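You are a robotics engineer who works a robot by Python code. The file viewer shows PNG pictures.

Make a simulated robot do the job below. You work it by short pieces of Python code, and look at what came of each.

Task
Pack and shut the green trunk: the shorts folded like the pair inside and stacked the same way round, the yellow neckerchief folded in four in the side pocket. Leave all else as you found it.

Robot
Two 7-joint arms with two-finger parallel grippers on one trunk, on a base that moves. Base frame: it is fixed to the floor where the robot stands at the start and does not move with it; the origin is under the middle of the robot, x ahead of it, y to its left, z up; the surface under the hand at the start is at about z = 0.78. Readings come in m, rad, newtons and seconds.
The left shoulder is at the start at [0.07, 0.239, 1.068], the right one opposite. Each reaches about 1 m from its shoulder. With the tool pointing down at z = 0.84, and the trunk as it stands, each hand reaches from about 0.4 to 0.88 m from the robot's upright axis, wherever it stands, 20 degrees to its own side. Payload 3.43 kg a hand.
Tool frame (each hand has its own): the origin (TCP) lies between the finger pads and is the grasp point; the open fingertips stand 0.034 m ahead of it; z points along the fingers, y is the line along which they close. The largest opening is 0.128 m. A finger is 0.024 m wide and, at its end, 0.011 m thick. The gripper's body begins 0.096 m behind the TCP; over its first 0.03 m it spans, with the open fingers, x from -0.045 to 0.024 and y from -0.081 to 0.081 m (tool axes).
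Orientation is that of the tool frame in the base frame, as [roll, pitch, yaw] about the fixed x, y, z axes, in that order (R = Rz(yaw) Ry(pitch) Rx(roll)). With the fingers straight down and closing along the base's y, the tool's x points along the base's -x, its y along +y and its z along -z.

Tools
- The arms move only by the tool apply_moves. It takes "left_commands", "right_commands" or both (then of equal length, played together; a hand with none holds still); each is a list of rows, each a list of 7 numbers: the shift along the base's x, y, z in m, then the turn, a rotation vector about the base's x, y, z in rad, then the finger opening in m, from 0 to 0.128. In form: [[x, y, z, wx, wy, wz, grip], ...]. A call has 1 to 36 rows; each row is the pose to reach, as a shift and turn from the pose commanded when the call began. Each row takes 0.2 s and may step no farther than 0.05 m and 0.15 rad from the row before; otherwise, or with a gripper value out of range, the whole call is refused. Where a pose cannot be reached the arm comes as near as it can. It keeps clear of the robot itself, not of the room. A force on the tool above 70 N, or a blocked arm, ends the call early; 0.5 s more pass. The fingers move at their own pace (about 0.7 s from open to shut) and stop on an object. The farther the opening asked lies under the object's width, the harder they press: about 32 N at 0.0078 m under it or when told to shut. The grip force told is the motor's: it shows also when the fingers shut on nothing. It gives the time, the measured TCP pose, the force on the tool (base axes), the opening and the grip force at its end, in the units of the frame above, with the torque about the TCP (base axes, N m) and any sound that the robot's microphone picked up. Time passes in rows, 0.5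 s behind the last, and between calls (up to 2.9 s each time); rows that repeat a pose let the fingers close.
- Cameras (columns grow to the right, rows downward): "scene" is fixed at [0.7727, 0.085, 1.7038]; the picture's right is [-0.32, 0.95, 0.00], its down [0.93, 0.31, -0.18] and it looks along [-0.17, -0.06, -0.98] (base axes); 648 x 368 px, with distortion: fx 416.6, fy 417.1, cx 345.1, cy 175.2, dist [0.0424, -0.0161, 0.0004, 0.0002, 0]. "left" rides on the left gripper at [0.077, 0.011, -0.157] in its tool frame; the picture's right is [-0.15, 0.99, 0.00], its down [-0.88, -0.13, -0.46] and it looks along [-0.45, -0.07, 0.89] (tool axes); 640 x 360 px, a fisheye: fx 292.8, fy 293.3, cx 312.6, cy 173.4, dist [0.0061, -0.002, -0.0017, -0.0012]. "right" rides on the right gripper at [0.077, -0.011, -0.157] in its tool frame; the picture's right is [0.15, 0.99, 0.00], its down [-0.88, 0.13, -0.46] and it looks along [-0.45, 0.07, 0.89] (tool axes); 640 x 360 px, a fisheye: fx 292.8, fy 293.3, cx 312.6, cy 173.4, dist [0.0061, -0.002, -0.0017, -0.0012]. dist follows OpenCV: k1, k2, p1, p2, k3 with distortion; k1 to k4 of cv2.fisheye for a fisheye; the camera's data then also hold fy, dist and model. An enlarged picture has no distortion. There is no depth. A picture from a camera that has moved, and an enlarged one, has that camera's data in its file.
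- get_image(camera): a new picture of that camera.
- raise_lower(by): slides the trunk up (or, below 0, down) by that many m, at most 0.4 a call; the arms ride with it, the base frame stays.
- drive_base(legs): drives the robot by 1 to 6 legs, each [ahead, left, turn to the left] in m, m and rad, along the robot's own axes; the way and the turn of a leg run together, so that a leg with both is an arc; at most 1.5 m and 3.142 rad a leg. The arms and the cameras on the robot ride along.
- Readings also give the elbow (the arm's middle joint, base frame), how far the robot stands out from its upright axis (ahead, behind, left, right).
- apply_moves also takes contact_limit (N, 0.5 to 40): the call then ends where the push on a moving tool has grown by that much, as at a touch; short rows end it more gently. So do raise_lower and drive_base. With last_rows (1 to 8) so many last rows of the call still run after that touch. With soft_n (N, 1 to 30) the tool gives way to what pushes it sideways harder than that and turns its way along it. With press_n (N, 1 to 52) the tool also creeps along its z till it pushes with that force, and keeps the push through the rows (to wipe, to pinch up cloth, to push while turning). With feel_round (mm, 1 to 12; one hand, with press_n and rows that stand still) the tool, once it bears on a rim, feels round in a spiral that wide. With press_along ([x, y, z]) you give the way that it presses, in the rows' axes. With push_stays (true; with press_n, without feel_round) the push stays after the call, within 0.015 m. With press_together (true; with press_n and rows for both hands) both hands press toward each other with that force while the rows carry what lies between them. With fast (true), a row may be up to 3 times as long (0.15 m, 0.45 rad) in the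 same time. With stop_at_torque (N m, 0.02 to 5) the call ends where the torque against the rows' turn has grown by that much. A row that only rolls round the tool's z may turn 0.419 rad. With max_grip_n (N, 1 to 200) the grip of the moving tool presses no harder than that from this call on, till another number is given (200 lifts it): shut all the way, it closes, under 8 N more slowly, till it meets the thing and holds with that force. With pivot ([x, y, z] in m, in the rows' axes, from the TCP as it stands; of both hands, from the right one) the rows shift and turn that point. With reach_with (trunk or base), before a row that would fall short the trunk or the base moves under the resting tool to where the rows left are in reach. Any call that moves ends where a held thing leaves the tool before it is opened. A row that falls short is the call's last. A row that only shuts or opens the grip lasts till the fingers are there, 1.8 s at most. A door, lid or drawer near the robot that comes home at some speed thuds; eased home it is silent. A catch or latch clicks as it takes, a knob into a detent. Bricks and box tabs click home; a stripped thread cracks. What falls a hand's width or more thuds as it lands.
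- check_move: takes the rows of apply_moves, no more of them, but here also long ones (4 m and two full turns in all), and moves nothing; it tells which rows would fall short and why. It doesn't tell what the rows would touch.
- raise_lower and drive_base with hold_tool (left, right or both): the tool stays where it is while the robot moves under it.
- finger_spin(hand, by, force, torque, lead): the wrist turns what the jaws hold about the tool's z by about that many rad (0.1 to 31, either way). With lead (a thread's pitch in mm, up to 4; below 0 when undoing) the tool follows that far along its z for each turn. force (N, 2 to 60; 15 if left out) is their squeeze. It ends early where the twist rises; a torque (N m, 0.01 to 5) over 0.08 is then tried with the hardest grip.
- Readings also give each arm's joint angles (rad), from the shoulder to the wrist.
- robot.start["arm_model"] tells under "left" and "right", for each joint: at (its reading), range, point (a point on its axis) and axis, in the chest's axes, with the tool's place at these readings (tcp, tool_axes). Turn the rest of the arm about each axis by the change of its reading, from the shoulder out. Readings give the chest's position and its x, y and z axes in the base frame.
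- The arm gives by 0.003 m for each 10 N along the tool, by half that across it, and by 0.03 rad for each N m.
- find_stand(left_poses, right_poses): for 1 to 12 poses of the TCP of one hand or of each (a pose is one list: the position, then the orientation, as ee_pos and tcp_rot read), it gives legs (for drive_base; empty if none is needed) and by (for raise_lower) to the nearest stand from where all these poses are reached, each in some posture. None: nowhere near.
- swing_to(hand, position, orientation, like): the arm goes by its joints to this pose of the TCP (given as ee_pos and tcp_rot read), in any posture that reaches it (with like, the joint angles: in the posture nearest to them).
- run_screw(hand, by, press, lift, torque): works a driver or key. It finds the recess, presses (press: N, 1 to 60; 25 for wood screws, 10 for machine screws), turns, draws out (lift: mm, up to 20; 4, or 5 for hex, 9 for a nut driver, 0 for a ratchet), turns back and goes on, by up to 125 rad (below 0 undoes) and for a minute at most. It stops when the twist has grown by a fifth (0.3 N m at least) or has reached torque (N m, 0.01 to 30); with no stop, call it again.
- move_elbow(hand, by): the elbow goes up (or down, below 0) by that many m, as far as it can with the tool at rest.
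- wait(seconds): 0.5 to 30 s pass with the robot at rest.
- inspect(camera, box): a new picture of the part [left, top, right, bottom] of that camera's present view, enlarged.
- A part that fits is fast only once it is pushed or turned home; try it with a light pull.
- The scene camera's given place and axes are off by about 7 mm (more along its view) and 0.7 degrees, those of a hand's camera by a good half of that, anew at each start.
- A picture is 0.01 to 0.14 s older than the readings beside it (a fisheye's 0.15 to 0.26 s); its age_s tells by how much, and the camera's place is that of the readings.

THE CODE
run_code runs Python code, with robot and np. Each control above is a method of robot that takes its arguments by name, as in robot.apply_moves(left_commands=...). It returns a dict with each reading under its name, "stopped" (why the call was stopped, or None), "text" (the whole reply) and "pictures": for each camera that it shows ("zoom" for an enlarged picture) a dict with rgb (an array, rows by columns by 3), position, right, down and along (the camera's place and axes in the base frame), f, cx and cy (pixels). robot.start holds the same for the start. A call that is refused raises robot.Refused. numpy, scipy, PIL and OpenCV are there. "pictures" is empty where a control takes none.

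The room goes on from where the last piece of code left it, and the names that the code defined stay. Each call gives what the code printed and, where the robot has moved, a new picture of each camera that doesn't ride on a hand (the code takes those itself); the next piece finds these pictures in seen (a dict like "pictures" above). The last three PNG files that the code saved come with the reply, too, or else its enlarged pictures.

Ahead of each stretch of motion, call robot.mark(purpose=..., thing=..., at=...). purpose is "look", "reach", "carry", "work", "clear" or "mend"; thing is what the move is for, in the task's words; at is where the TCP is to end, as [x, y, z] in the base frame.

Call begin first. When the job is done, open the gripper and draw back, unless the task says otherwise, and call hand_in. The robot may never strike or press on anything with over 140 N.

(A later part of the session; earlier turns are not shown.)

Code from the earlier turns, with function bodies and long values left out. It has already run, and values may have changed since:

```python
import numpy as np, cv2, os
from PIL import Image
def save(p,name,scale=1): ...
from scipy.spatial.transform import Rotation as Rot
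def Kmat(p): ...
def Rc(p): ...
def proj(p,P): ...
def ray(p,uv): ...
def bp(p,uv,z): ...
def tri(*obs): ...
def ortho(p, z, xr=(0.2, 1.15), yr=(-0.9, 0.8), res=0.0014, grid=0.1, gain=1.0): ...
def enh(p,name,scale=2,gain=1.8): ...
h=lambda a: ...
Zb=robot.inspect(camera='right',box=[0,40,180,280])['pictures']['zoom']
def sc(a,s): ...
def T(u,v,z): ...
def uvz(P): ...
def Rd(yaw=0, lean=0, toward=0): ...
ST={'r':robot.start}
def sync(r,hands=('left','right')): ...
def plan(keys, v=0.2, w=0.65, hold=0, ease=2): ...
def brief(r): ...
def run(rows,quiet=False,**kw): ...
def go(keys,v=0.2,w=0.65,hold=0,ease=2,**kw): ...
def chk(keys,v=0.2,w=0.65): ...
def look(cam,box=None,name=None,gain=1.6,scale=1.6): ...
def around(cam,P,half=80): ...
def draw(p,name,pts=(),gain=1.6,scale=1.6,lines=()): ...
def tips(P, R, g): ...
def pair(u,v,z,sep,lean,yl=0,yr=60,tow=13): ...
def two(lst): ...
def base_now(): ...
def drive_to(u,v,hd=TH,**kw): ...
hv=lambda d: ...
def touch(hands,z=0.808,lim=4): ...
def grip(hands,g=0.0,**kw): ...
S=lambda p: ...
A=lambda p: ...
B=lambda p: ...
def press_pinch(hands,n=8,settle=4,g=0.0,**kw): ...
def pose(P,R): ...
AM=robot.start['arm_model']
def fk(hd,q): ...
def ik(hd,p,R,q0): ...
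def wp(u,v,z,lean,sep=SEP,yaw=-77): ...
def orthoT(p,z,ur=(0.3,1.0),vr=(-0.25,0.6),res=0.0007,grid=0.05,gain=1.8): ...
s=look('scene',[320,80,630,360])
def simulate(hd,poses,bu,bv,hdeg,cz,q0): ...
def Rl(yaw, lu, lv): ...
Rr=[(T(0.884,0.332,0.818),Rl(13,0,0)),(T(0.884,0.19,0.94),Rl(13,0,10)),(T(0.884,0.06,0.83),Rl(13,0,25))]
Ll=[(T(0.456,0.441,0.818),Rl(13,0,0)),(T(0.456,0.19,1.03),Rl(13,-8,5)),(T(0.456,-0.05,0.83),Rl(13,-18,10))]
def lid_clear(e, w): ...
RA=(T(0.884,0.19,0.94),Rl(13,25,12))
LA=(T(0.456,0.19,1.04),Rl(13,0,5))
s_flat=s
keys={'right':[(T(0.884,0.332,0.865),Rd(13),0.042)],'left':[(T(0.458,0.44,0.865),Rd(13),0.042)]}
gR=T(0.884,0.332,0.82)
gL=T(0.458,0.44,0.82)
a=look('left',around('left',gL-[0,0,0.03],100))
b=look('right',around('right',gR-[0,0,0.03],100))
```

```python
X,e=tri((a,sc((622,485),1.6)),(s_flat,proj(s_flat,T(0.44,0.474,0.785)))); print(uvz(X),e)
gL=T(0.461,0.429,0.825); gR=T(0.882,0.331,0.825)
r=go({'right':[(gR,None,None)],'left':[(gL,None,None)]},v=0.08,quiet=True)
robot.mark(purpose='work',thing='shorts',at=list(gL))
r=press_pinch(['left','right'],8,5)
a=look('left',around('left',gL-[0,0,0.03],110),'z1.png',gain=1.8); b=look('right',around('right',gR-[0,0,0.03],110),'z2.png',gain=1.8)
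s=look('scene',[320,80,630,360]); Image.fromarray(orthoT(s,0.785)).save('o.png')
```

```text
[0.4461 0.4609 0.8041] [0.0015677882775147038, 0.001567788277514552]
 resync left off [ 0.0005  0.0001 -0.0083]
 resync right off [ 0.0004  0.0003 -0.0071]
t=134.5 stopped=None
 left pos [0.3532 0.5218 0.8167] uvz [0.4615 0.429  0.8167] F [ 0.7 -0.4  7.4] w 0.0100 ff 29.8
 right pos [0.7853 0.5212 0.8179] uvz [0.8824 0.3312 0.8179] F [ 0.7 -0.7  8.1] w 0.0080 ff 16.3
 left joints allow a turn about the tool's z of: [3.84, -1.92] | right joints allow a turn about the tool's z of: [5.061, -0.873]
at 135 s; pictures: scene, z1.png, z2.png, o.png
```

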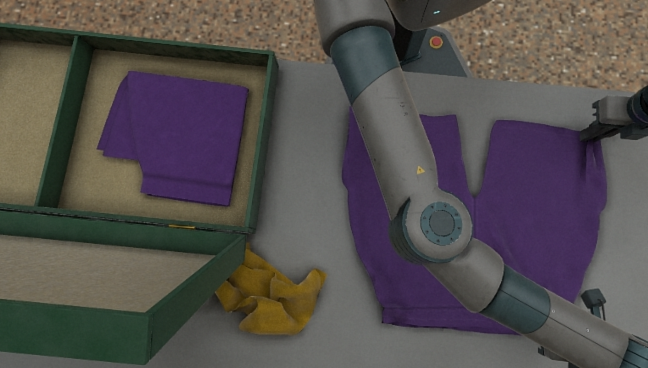

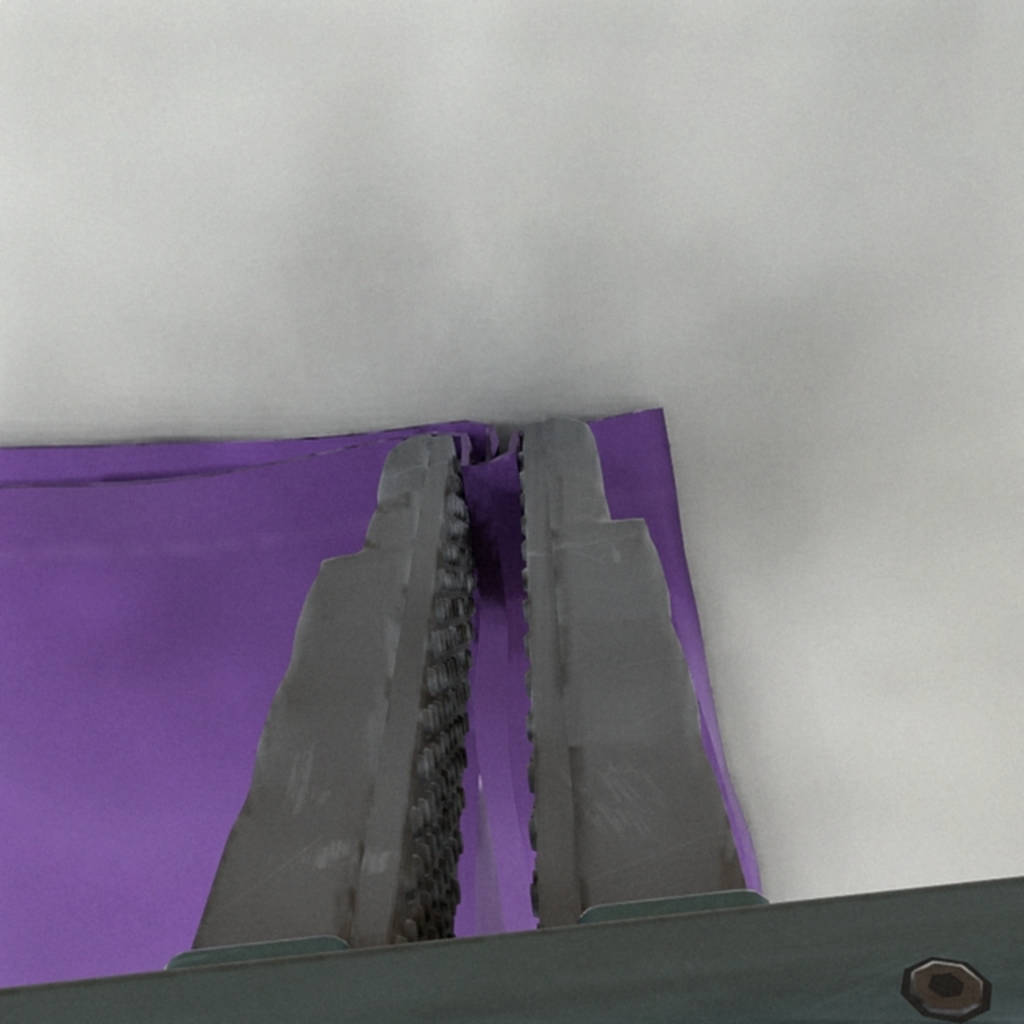

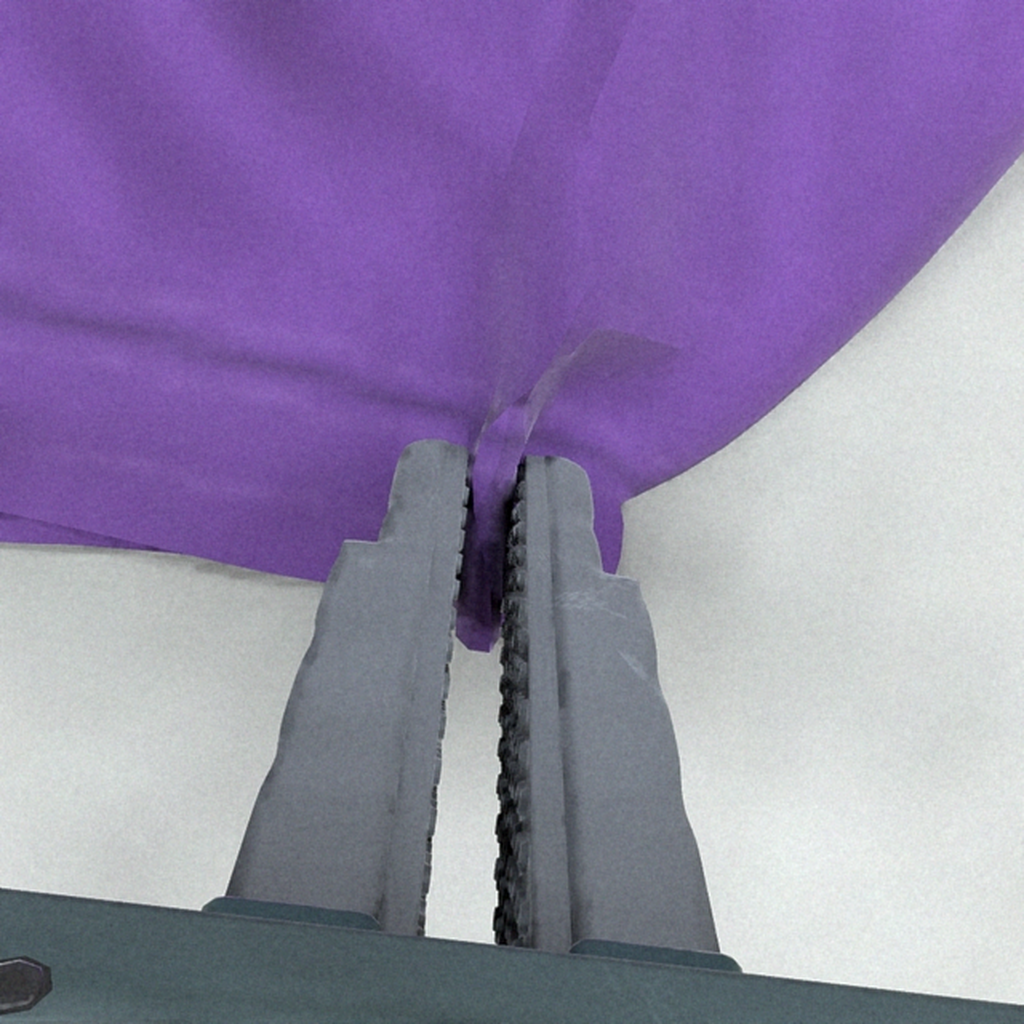

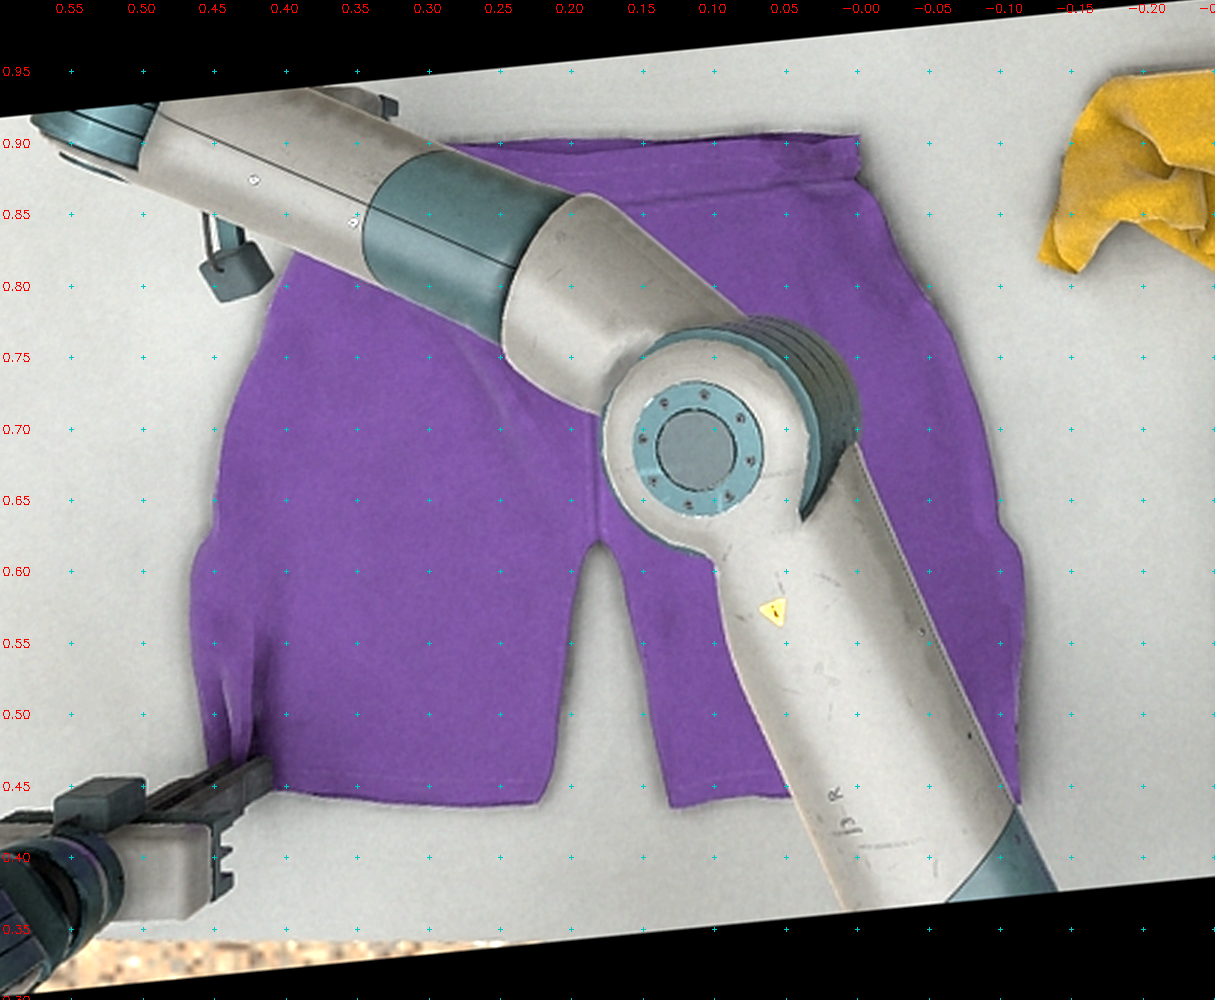

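```python
ZT=0.783
def tp(u,v,hh,R,g=None): return (T(u,v,ZT+hh)-R.apply([0,0,0.034]),R,g)
keys={'right':[tp(0.882,0.322,0.02,Rl(13,0,0)),tp(0.882,0.268,0.072,Rl(13,10,0)),tp(0.882,0.195,0.122,Rl(13,22,5))],
      'left':[tp(0.461,0.415,0.028,Rl(13,0,0)),tp(0.461,0.325,0.12,Rl(13,0,0)),tp(0.461,0.20,0.212,Rl(13,0,3))]}
chk(keys,v=0.13)
robot.mark(purpose='work',thing='shorts',at=list(keys['left'][-1][0]))
r=go(keys,v=0.13)
print(uvz(r['right_elbow']),uvz(r['left_elbow']))
s=look('scene',[320,80,630,360]); Image.fromarray(orthoT(s,0.785)).save('o.png')
b=look('right',[0,0,640,360],'z2.png',scale=1.5)
```

```text
15 rows: every row is in reach
t=138.8 stopped=None
 left pos [0.4044 0.2973 1.0254] uvz [0.4609 0.1987 1.0254] F [ 0.3  0.3 -0.4] w 0.0098 ff 28.9
 right pos [0.804  0.3826 0.9325] uvz [0.8695 0.1919 0.9325] F [-1.7  0.8 -0.4] w 0.0068 ff 12.4
 left joints allow a turn about the tool's z of: [4.538, -2.443] | right joints allow a turn about the tool's z of: [4.538, -1.396]
[ 0.7407 -0.1659  1.169 ] [0.3577 0.5004 1.325 ]
at 139 s; pictures: scene, o.png, z2.png
```

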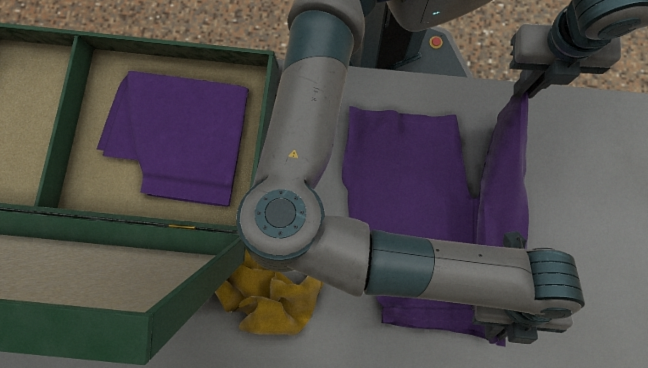

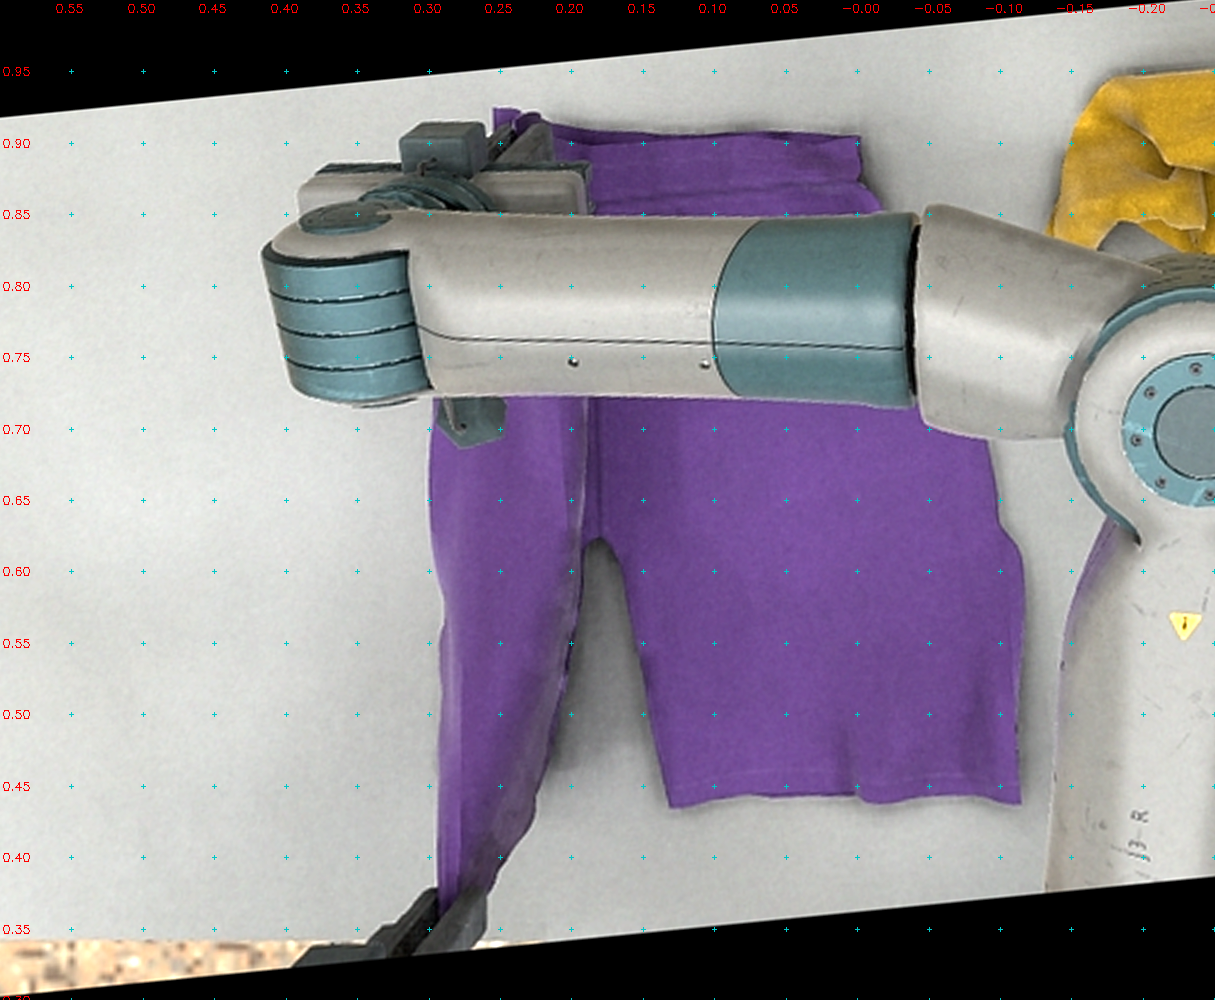

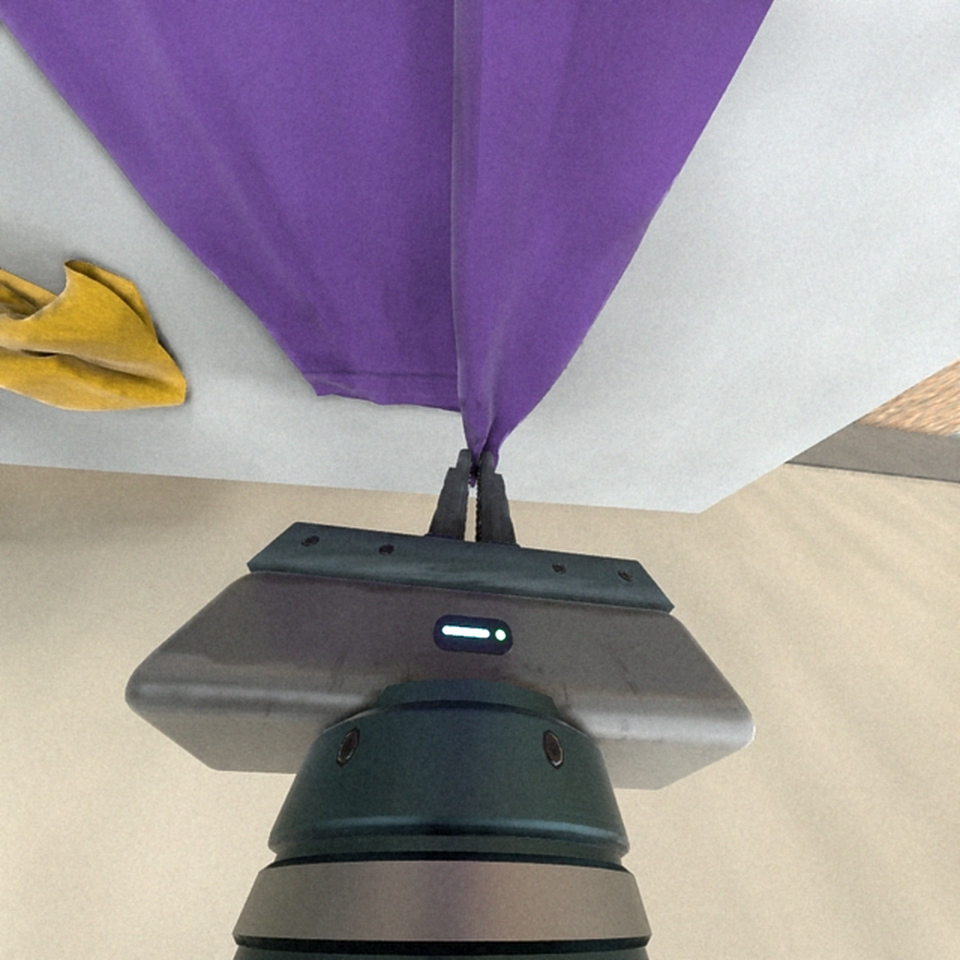

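```python
r=drive_to(0.075,-0.14,np.radians(41),hold_tool='both')
print(uvz(r['right_elbow']),uvz(r['left_elbow']))
keys={'right':[tp(0.882,0.115,0.088,Rl(13,12,5)),tp(0.883,0.037,0.02,Rl(13,3,12))],
      'left':[tp(0.46,0.06,0.135,Rl(13,0,10)),tp(0.458,-0.062,0.022,Rl(13,-3,18))]}
chk(keys,v=0.12)
for hd in keys:
    for o in simulate(hd,[k[:2] for k in keys[hd]],*uvz(np.r_[base_now()[:2],0])[:2],np.degrees(base_now()[2])-13,r['chest position'][2],r[hd+'_joint angles']): print('  ',hd,'err %.3f margin %.2f'%o[:2],'elbow',o[2].round(2),'wrist',o[3].round(2),'lid %.2f'%lid_clear(o[2],o[3]))
s=look('scene',[320,80,630,360]); Image.fromarray(orthoT(s,0.785)).save('o.png')
```

```text
t=144.2 stopped=None
 left pos [0.4022 0.296  1.0249] uvz [0.4585 0.1979 1.0249] F [ 0.9  0.3 -0.6] w 0.0098 ff 29.5
 right pos [0.8013 0.3811 0.9322] uvz [0.8665 0.1911 0.9322] F [-1.8 -0.3 -0.3] w 0.0068 ff 11.7
base uv [ 0.0763 -0.1438] 40.79459501331461
[ 0.6298 -0.1393  1.145 ] [0.2253 0.4293 1.26  ]
16 rows: every row is in reach
   right err 0.000 margin 0.60 elbow [ 0.65 -0.2   1.13] wrist [0.83 0.09 1.13] lid 0.18
   right err 0.000 margin 0.68 elbow [ 0.68 -0.3   1.08] wrist [ 0.87 -0.02  1.07] lid 0.10
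   left err 0.000 margin 0.46 elbow [0.34 0.32 1.26] wrist [0.46 0.01 1.18] lid 0.47
   left err 0.000 margin 0.16 elbow [0.43 0.16 1.2 ] wrist [ 0.47 -0.15  1.06] lid 0.35
at 144 s; pictures: scene, o.png
```

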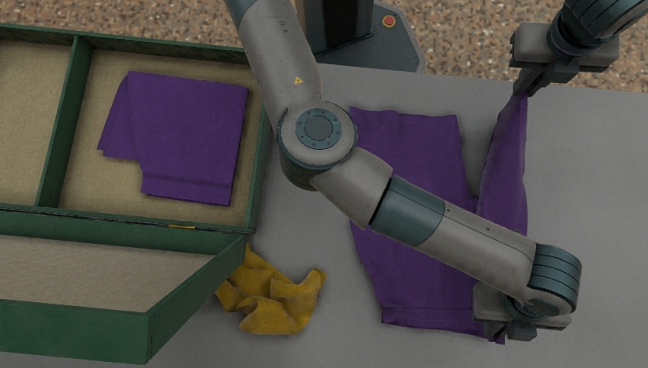

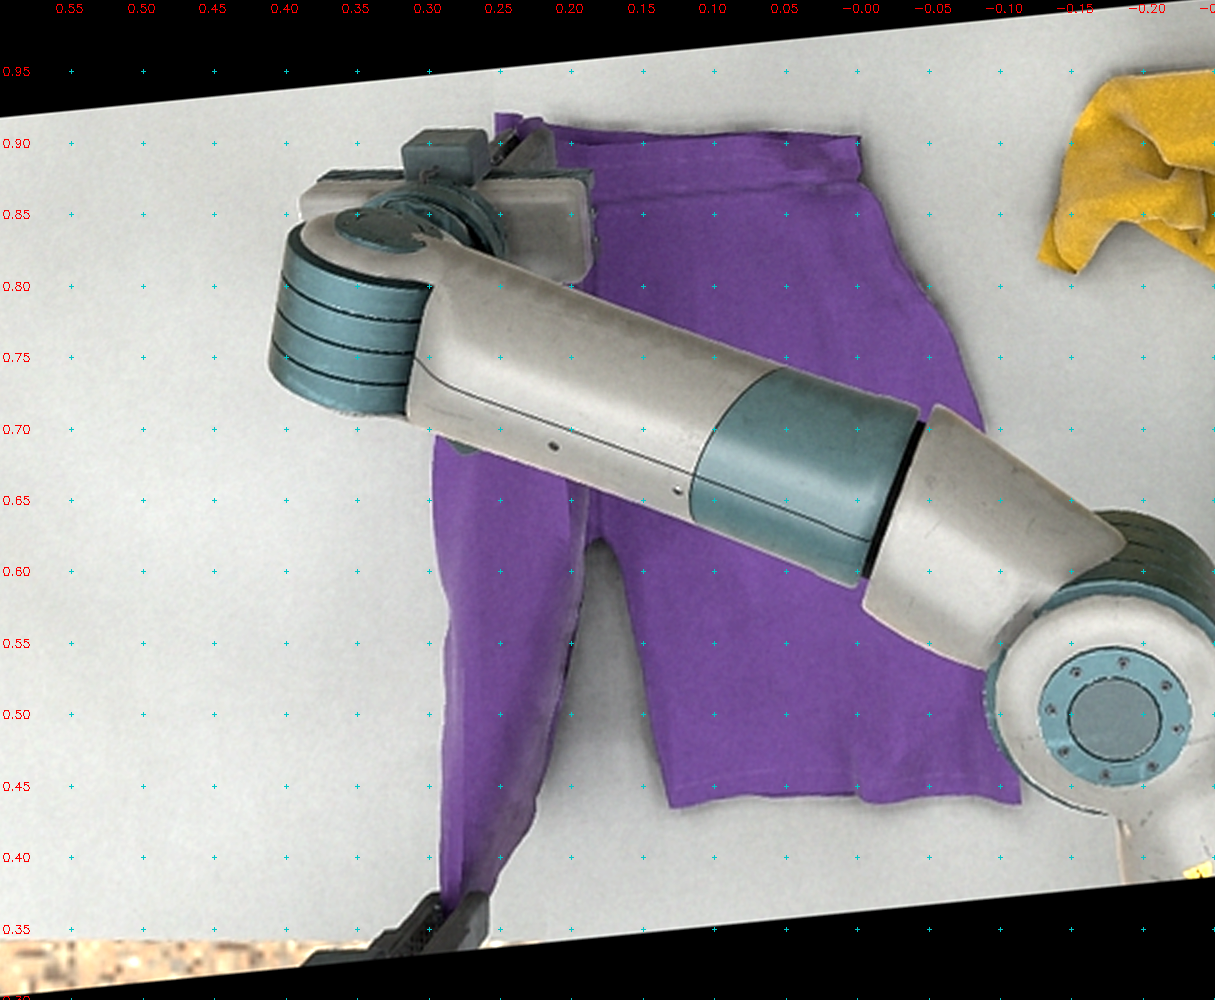

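```python
keys={'right':[tp(0.883,0.115,0.088,Rl(13,10,3)),tp(0.886,0.037,0.02,Rl(13,-3,4))],
      'left':[tp(0.46,0.06,0.135,Rl(13,0,8)),tp(0.458,-0.062,0.024,Rl(13,-3,14))]}
chk(keys,v=0.12)
r=go(keys,v=0.12)
print(uvz(r['right_elbow']),uvz(r['left_elbow']))
s=look('scene',[320,80,630,360]); Image.fromarray(orthoT(s,0.785)).save('o.png')
b=look('right',[60,0,580,300],'z2.png',scale=1.5); a=look('left',[60,0,580,300],'z1.png',scale=1.5)
```

```text
16 rows: every row is in reach
t=148.0 stopped=None
 left pos [0.4647 0.0338 0.8398] uvz [ 0.4604 -0.0716  0.8398] F [0.8 0.5 0.2] w 0.0096 ff 29.0
 right pos [0.8581 0.2323 0.8368] uvz [0.8884 0.0333 0.8368] F [-0.8  0.3  0.4] w 0.0068 ff 12.0
 left joints allow a turn about the tool's z of: [4.538, -1.571] | right joints allow a turn about the tool's z of: [5.236, -0.698]
[ 0.6699 -0.2368  1.082 ] [0.4245 0.176  1.208 ]
at 148 s; pictures: scene, o.png, z2.png, z1.png
```

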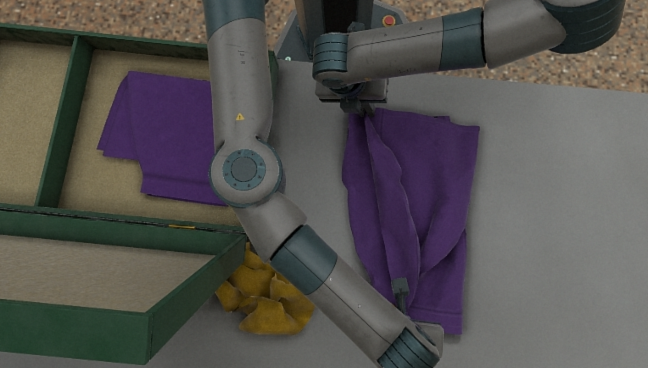

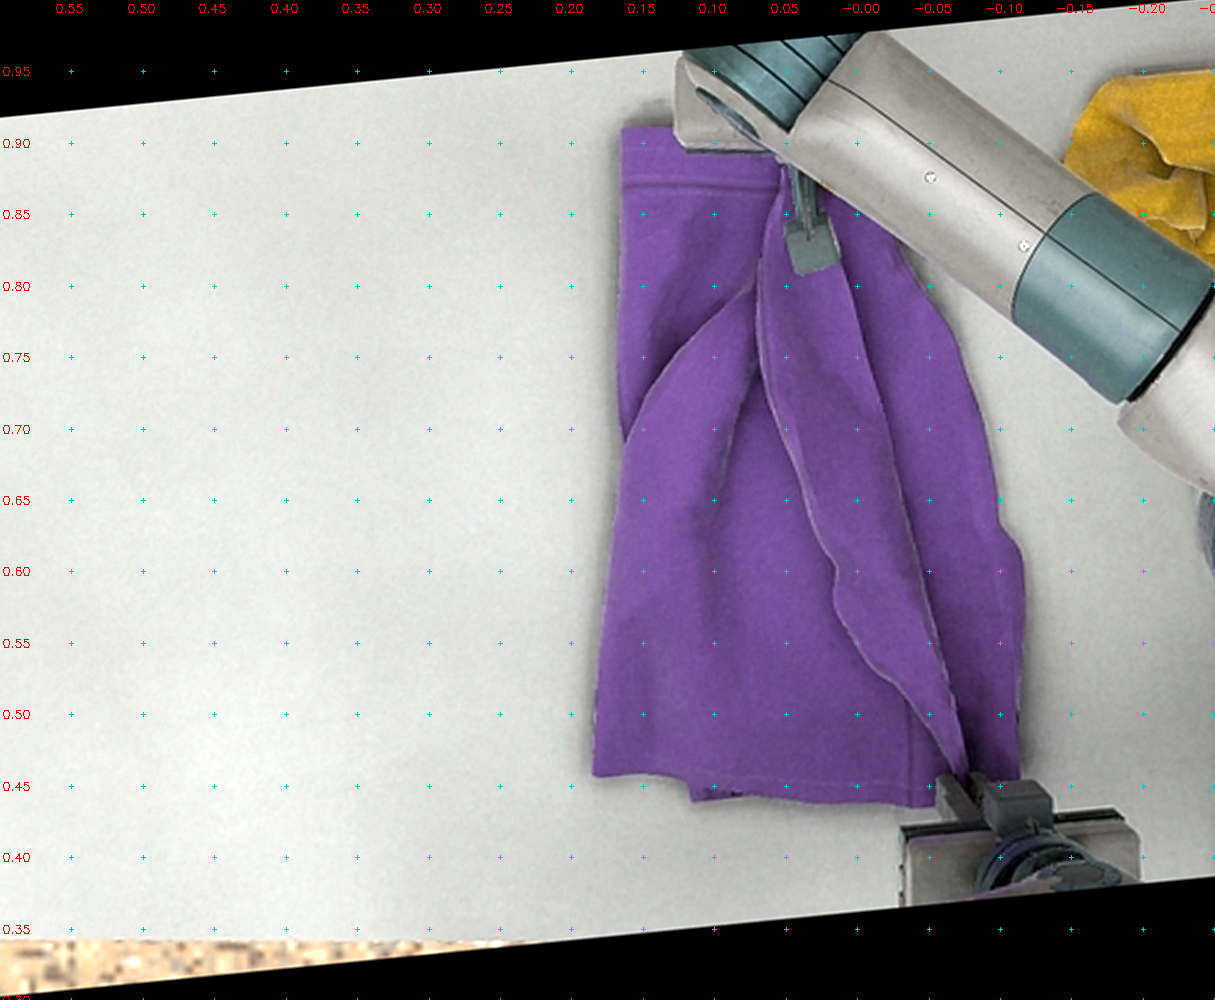

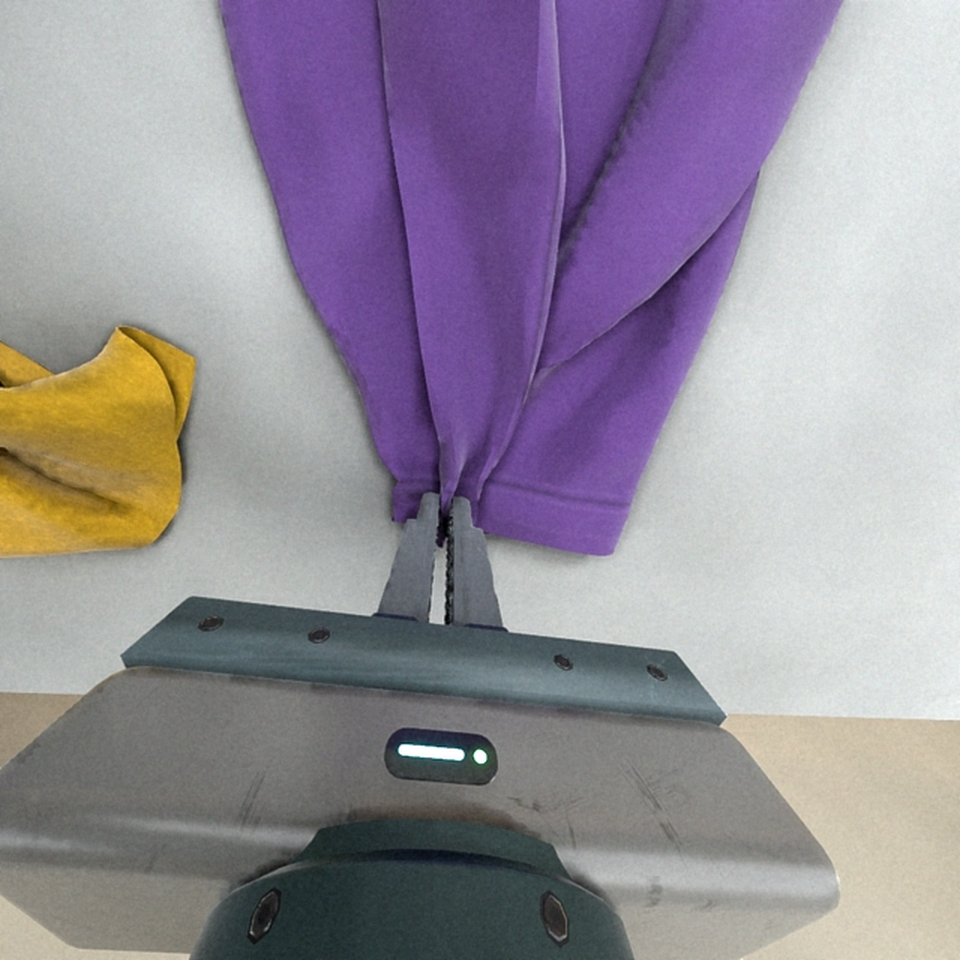

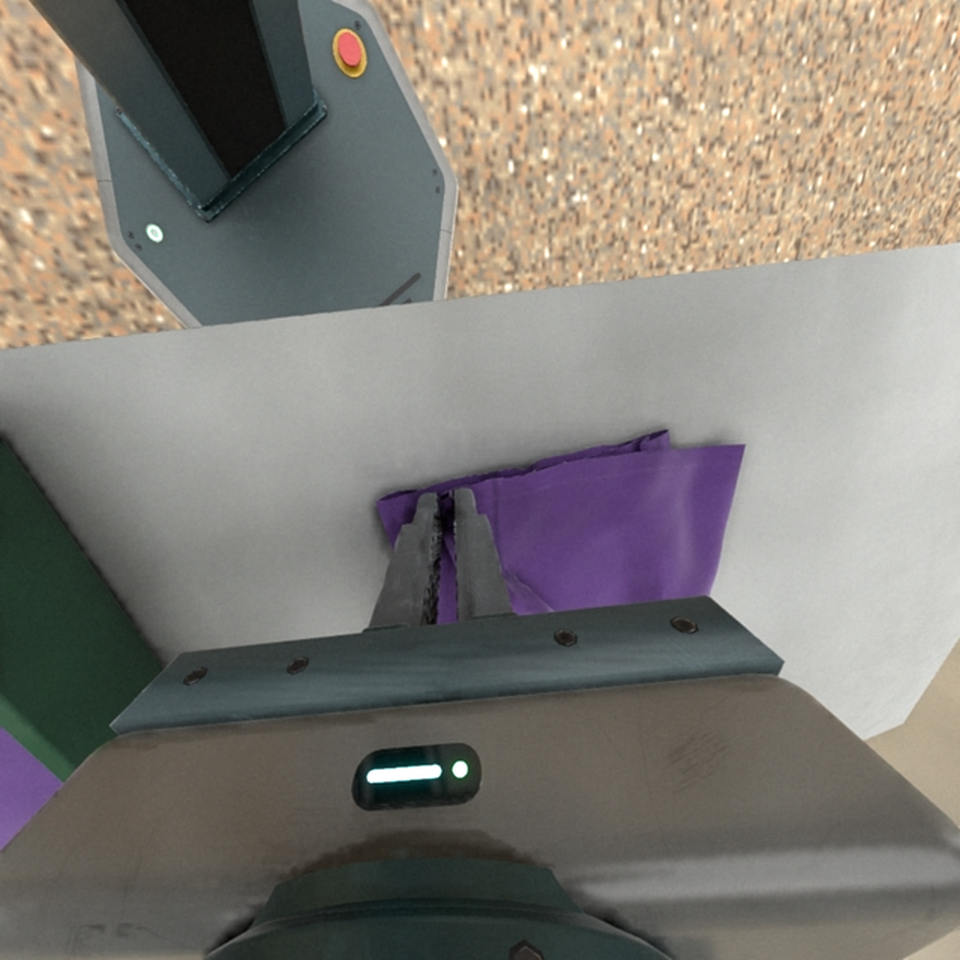

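```python
s=look('scene',[335,100,495,240],'z3.png',scale=2.2,gain=2.2)
a=look('left',[250,120,470,240],'z1.png',scale=2,gain=2.2)
s2=look('scene',[335,200,495,345],'z2.png',scale=2.2,gain=2.2)
```

```text
at 148 s; pictures: z3.png, z1.png, z2.png
```

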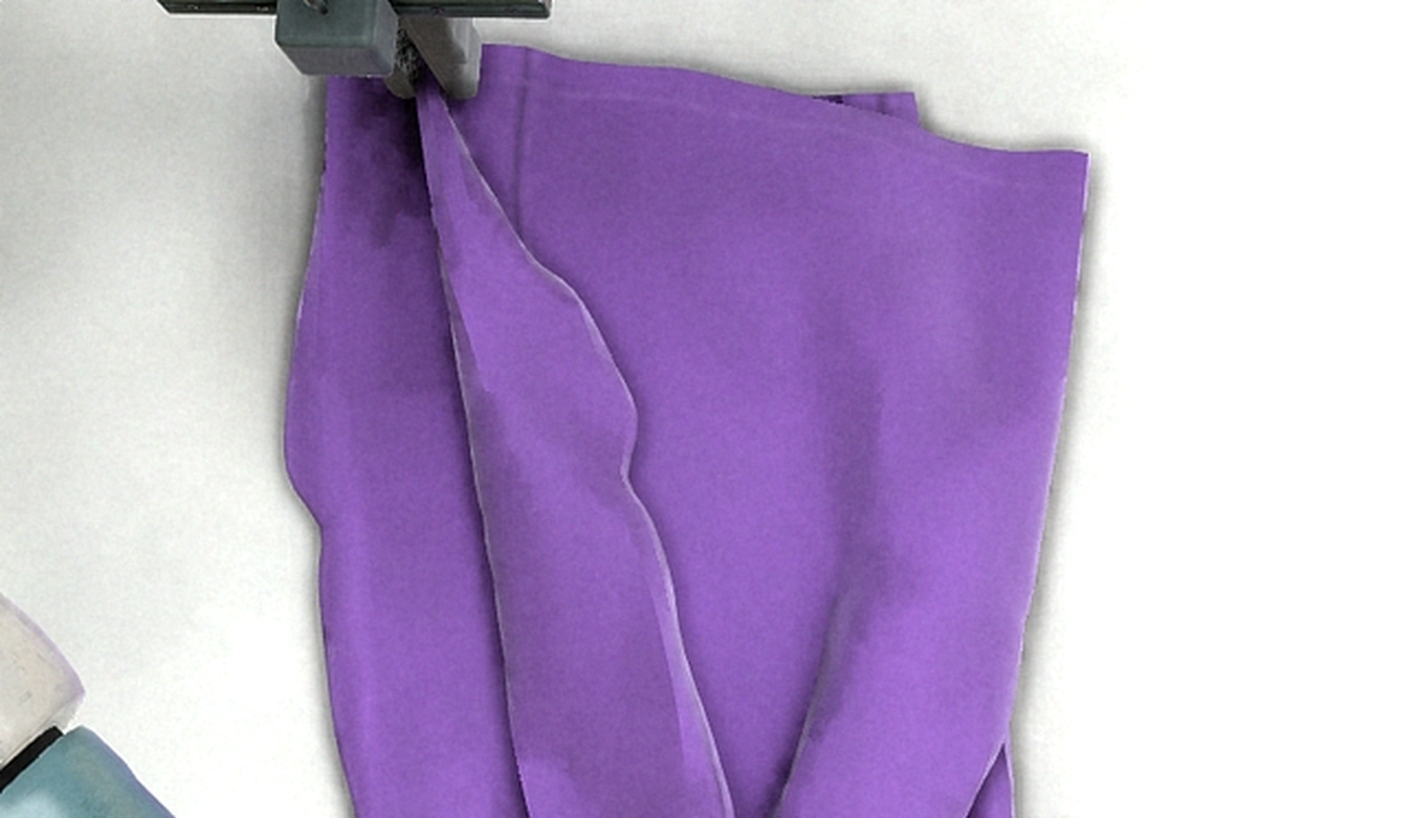

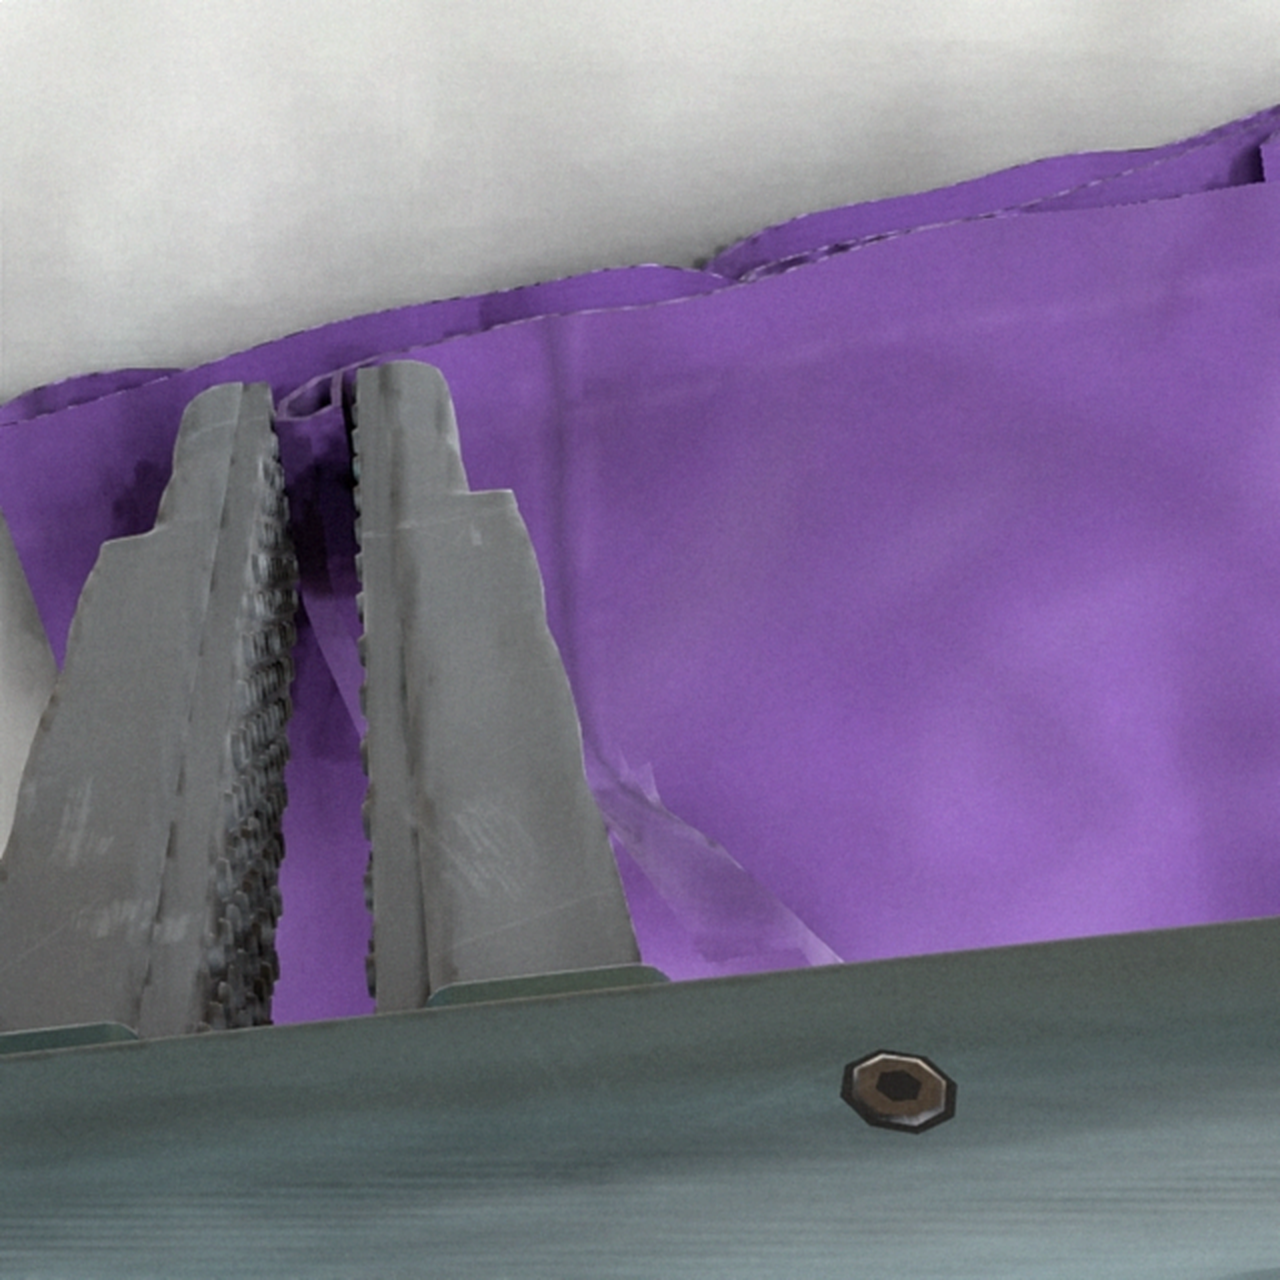

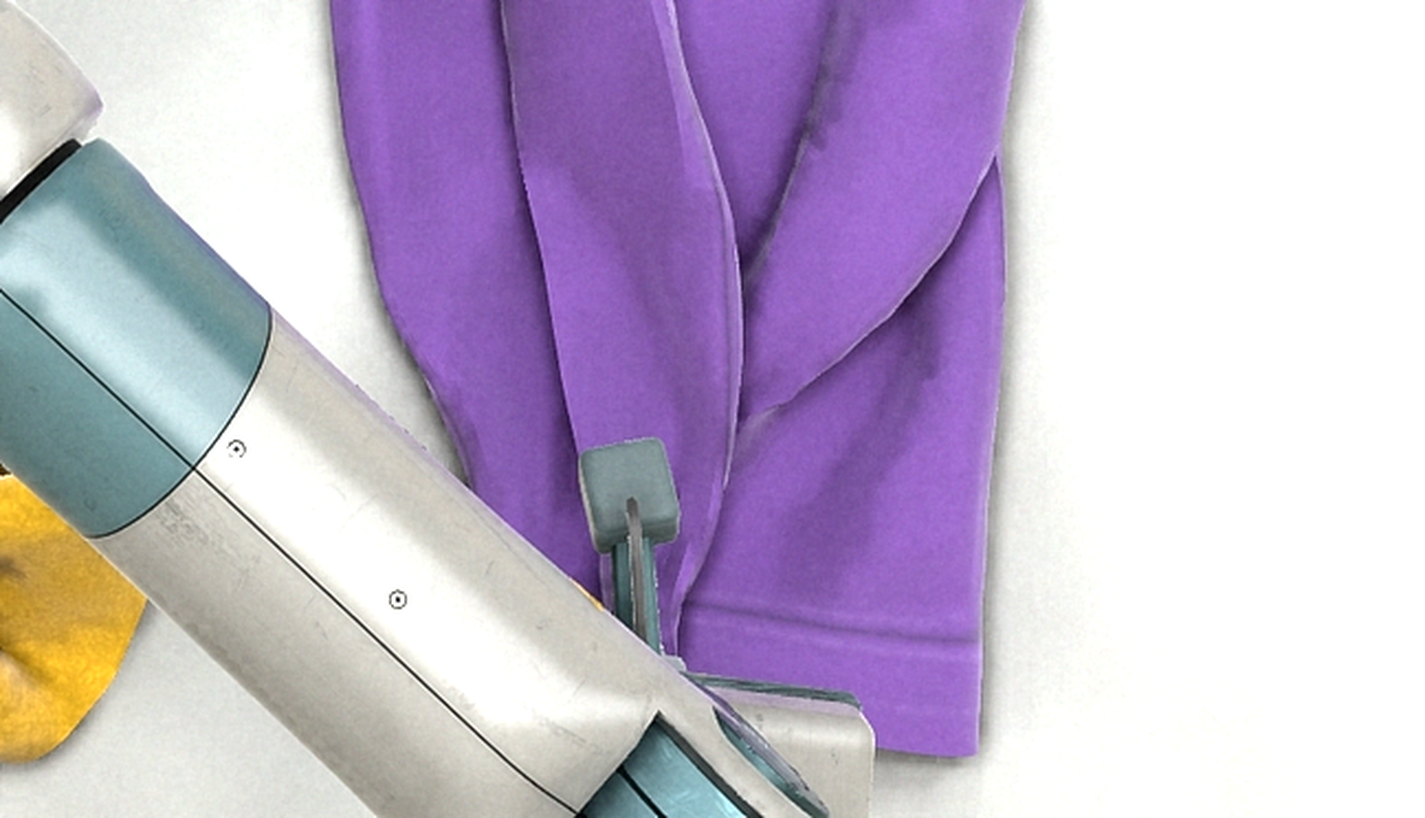

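```python
robot.mark(purpose='clear',thing='shorts',at=list(T(0.47,-0.08,0.90)))
grip(['left','right'],0.04,quiet=True)
keys={'right':[(T(0.888,0.022,0.865),None,None),(T(0.875,0.015,0.905),Rl(13,0,0),None)],
      'left':[(T(0.46,-0.085,0.868),None,None),(T(0.455,-0.06,0.905),Rl(13,0,0),None)]}
chk(keys); r=go(keys,v=0.12)
print(uvz(r['right_elbow']))
s=look('scene',[320,90,520,350]); Image.fromarray(orthoT(s,0.79,vr=(-0.2,0.3))).save('o.png')
b=look('right',[100,0,540,260],'z2.png',scale=1.6); a=look('left',[180,60,500,260],'z1.png',scale=1.6)
```

```text
5 rows: every row is in reach
t=150.6 stopped=None
 left pos [0.4581 0.0425 0.9051] uvz [ 0.4559 -0.0616  0.9051] F [ 0.2 -0.5 -0.5] w 0.0396 ff 0.0
 right pos [0.8504 0.2094 0.9048] uvz [0.8757 0.0127 0.9048] F [-0.5  0.4  0.2] w 0.0398 ff 0.1
 left joints allow a turn about the tool's z of: [4.538, -2.094] | right joints allow a turn about the tool's z of: [5.236, -0.873]
[ 0.6704 -0.2615  1.125 ]
at 151 s; pictures: scene, o.png, z2.png, z1.png
```

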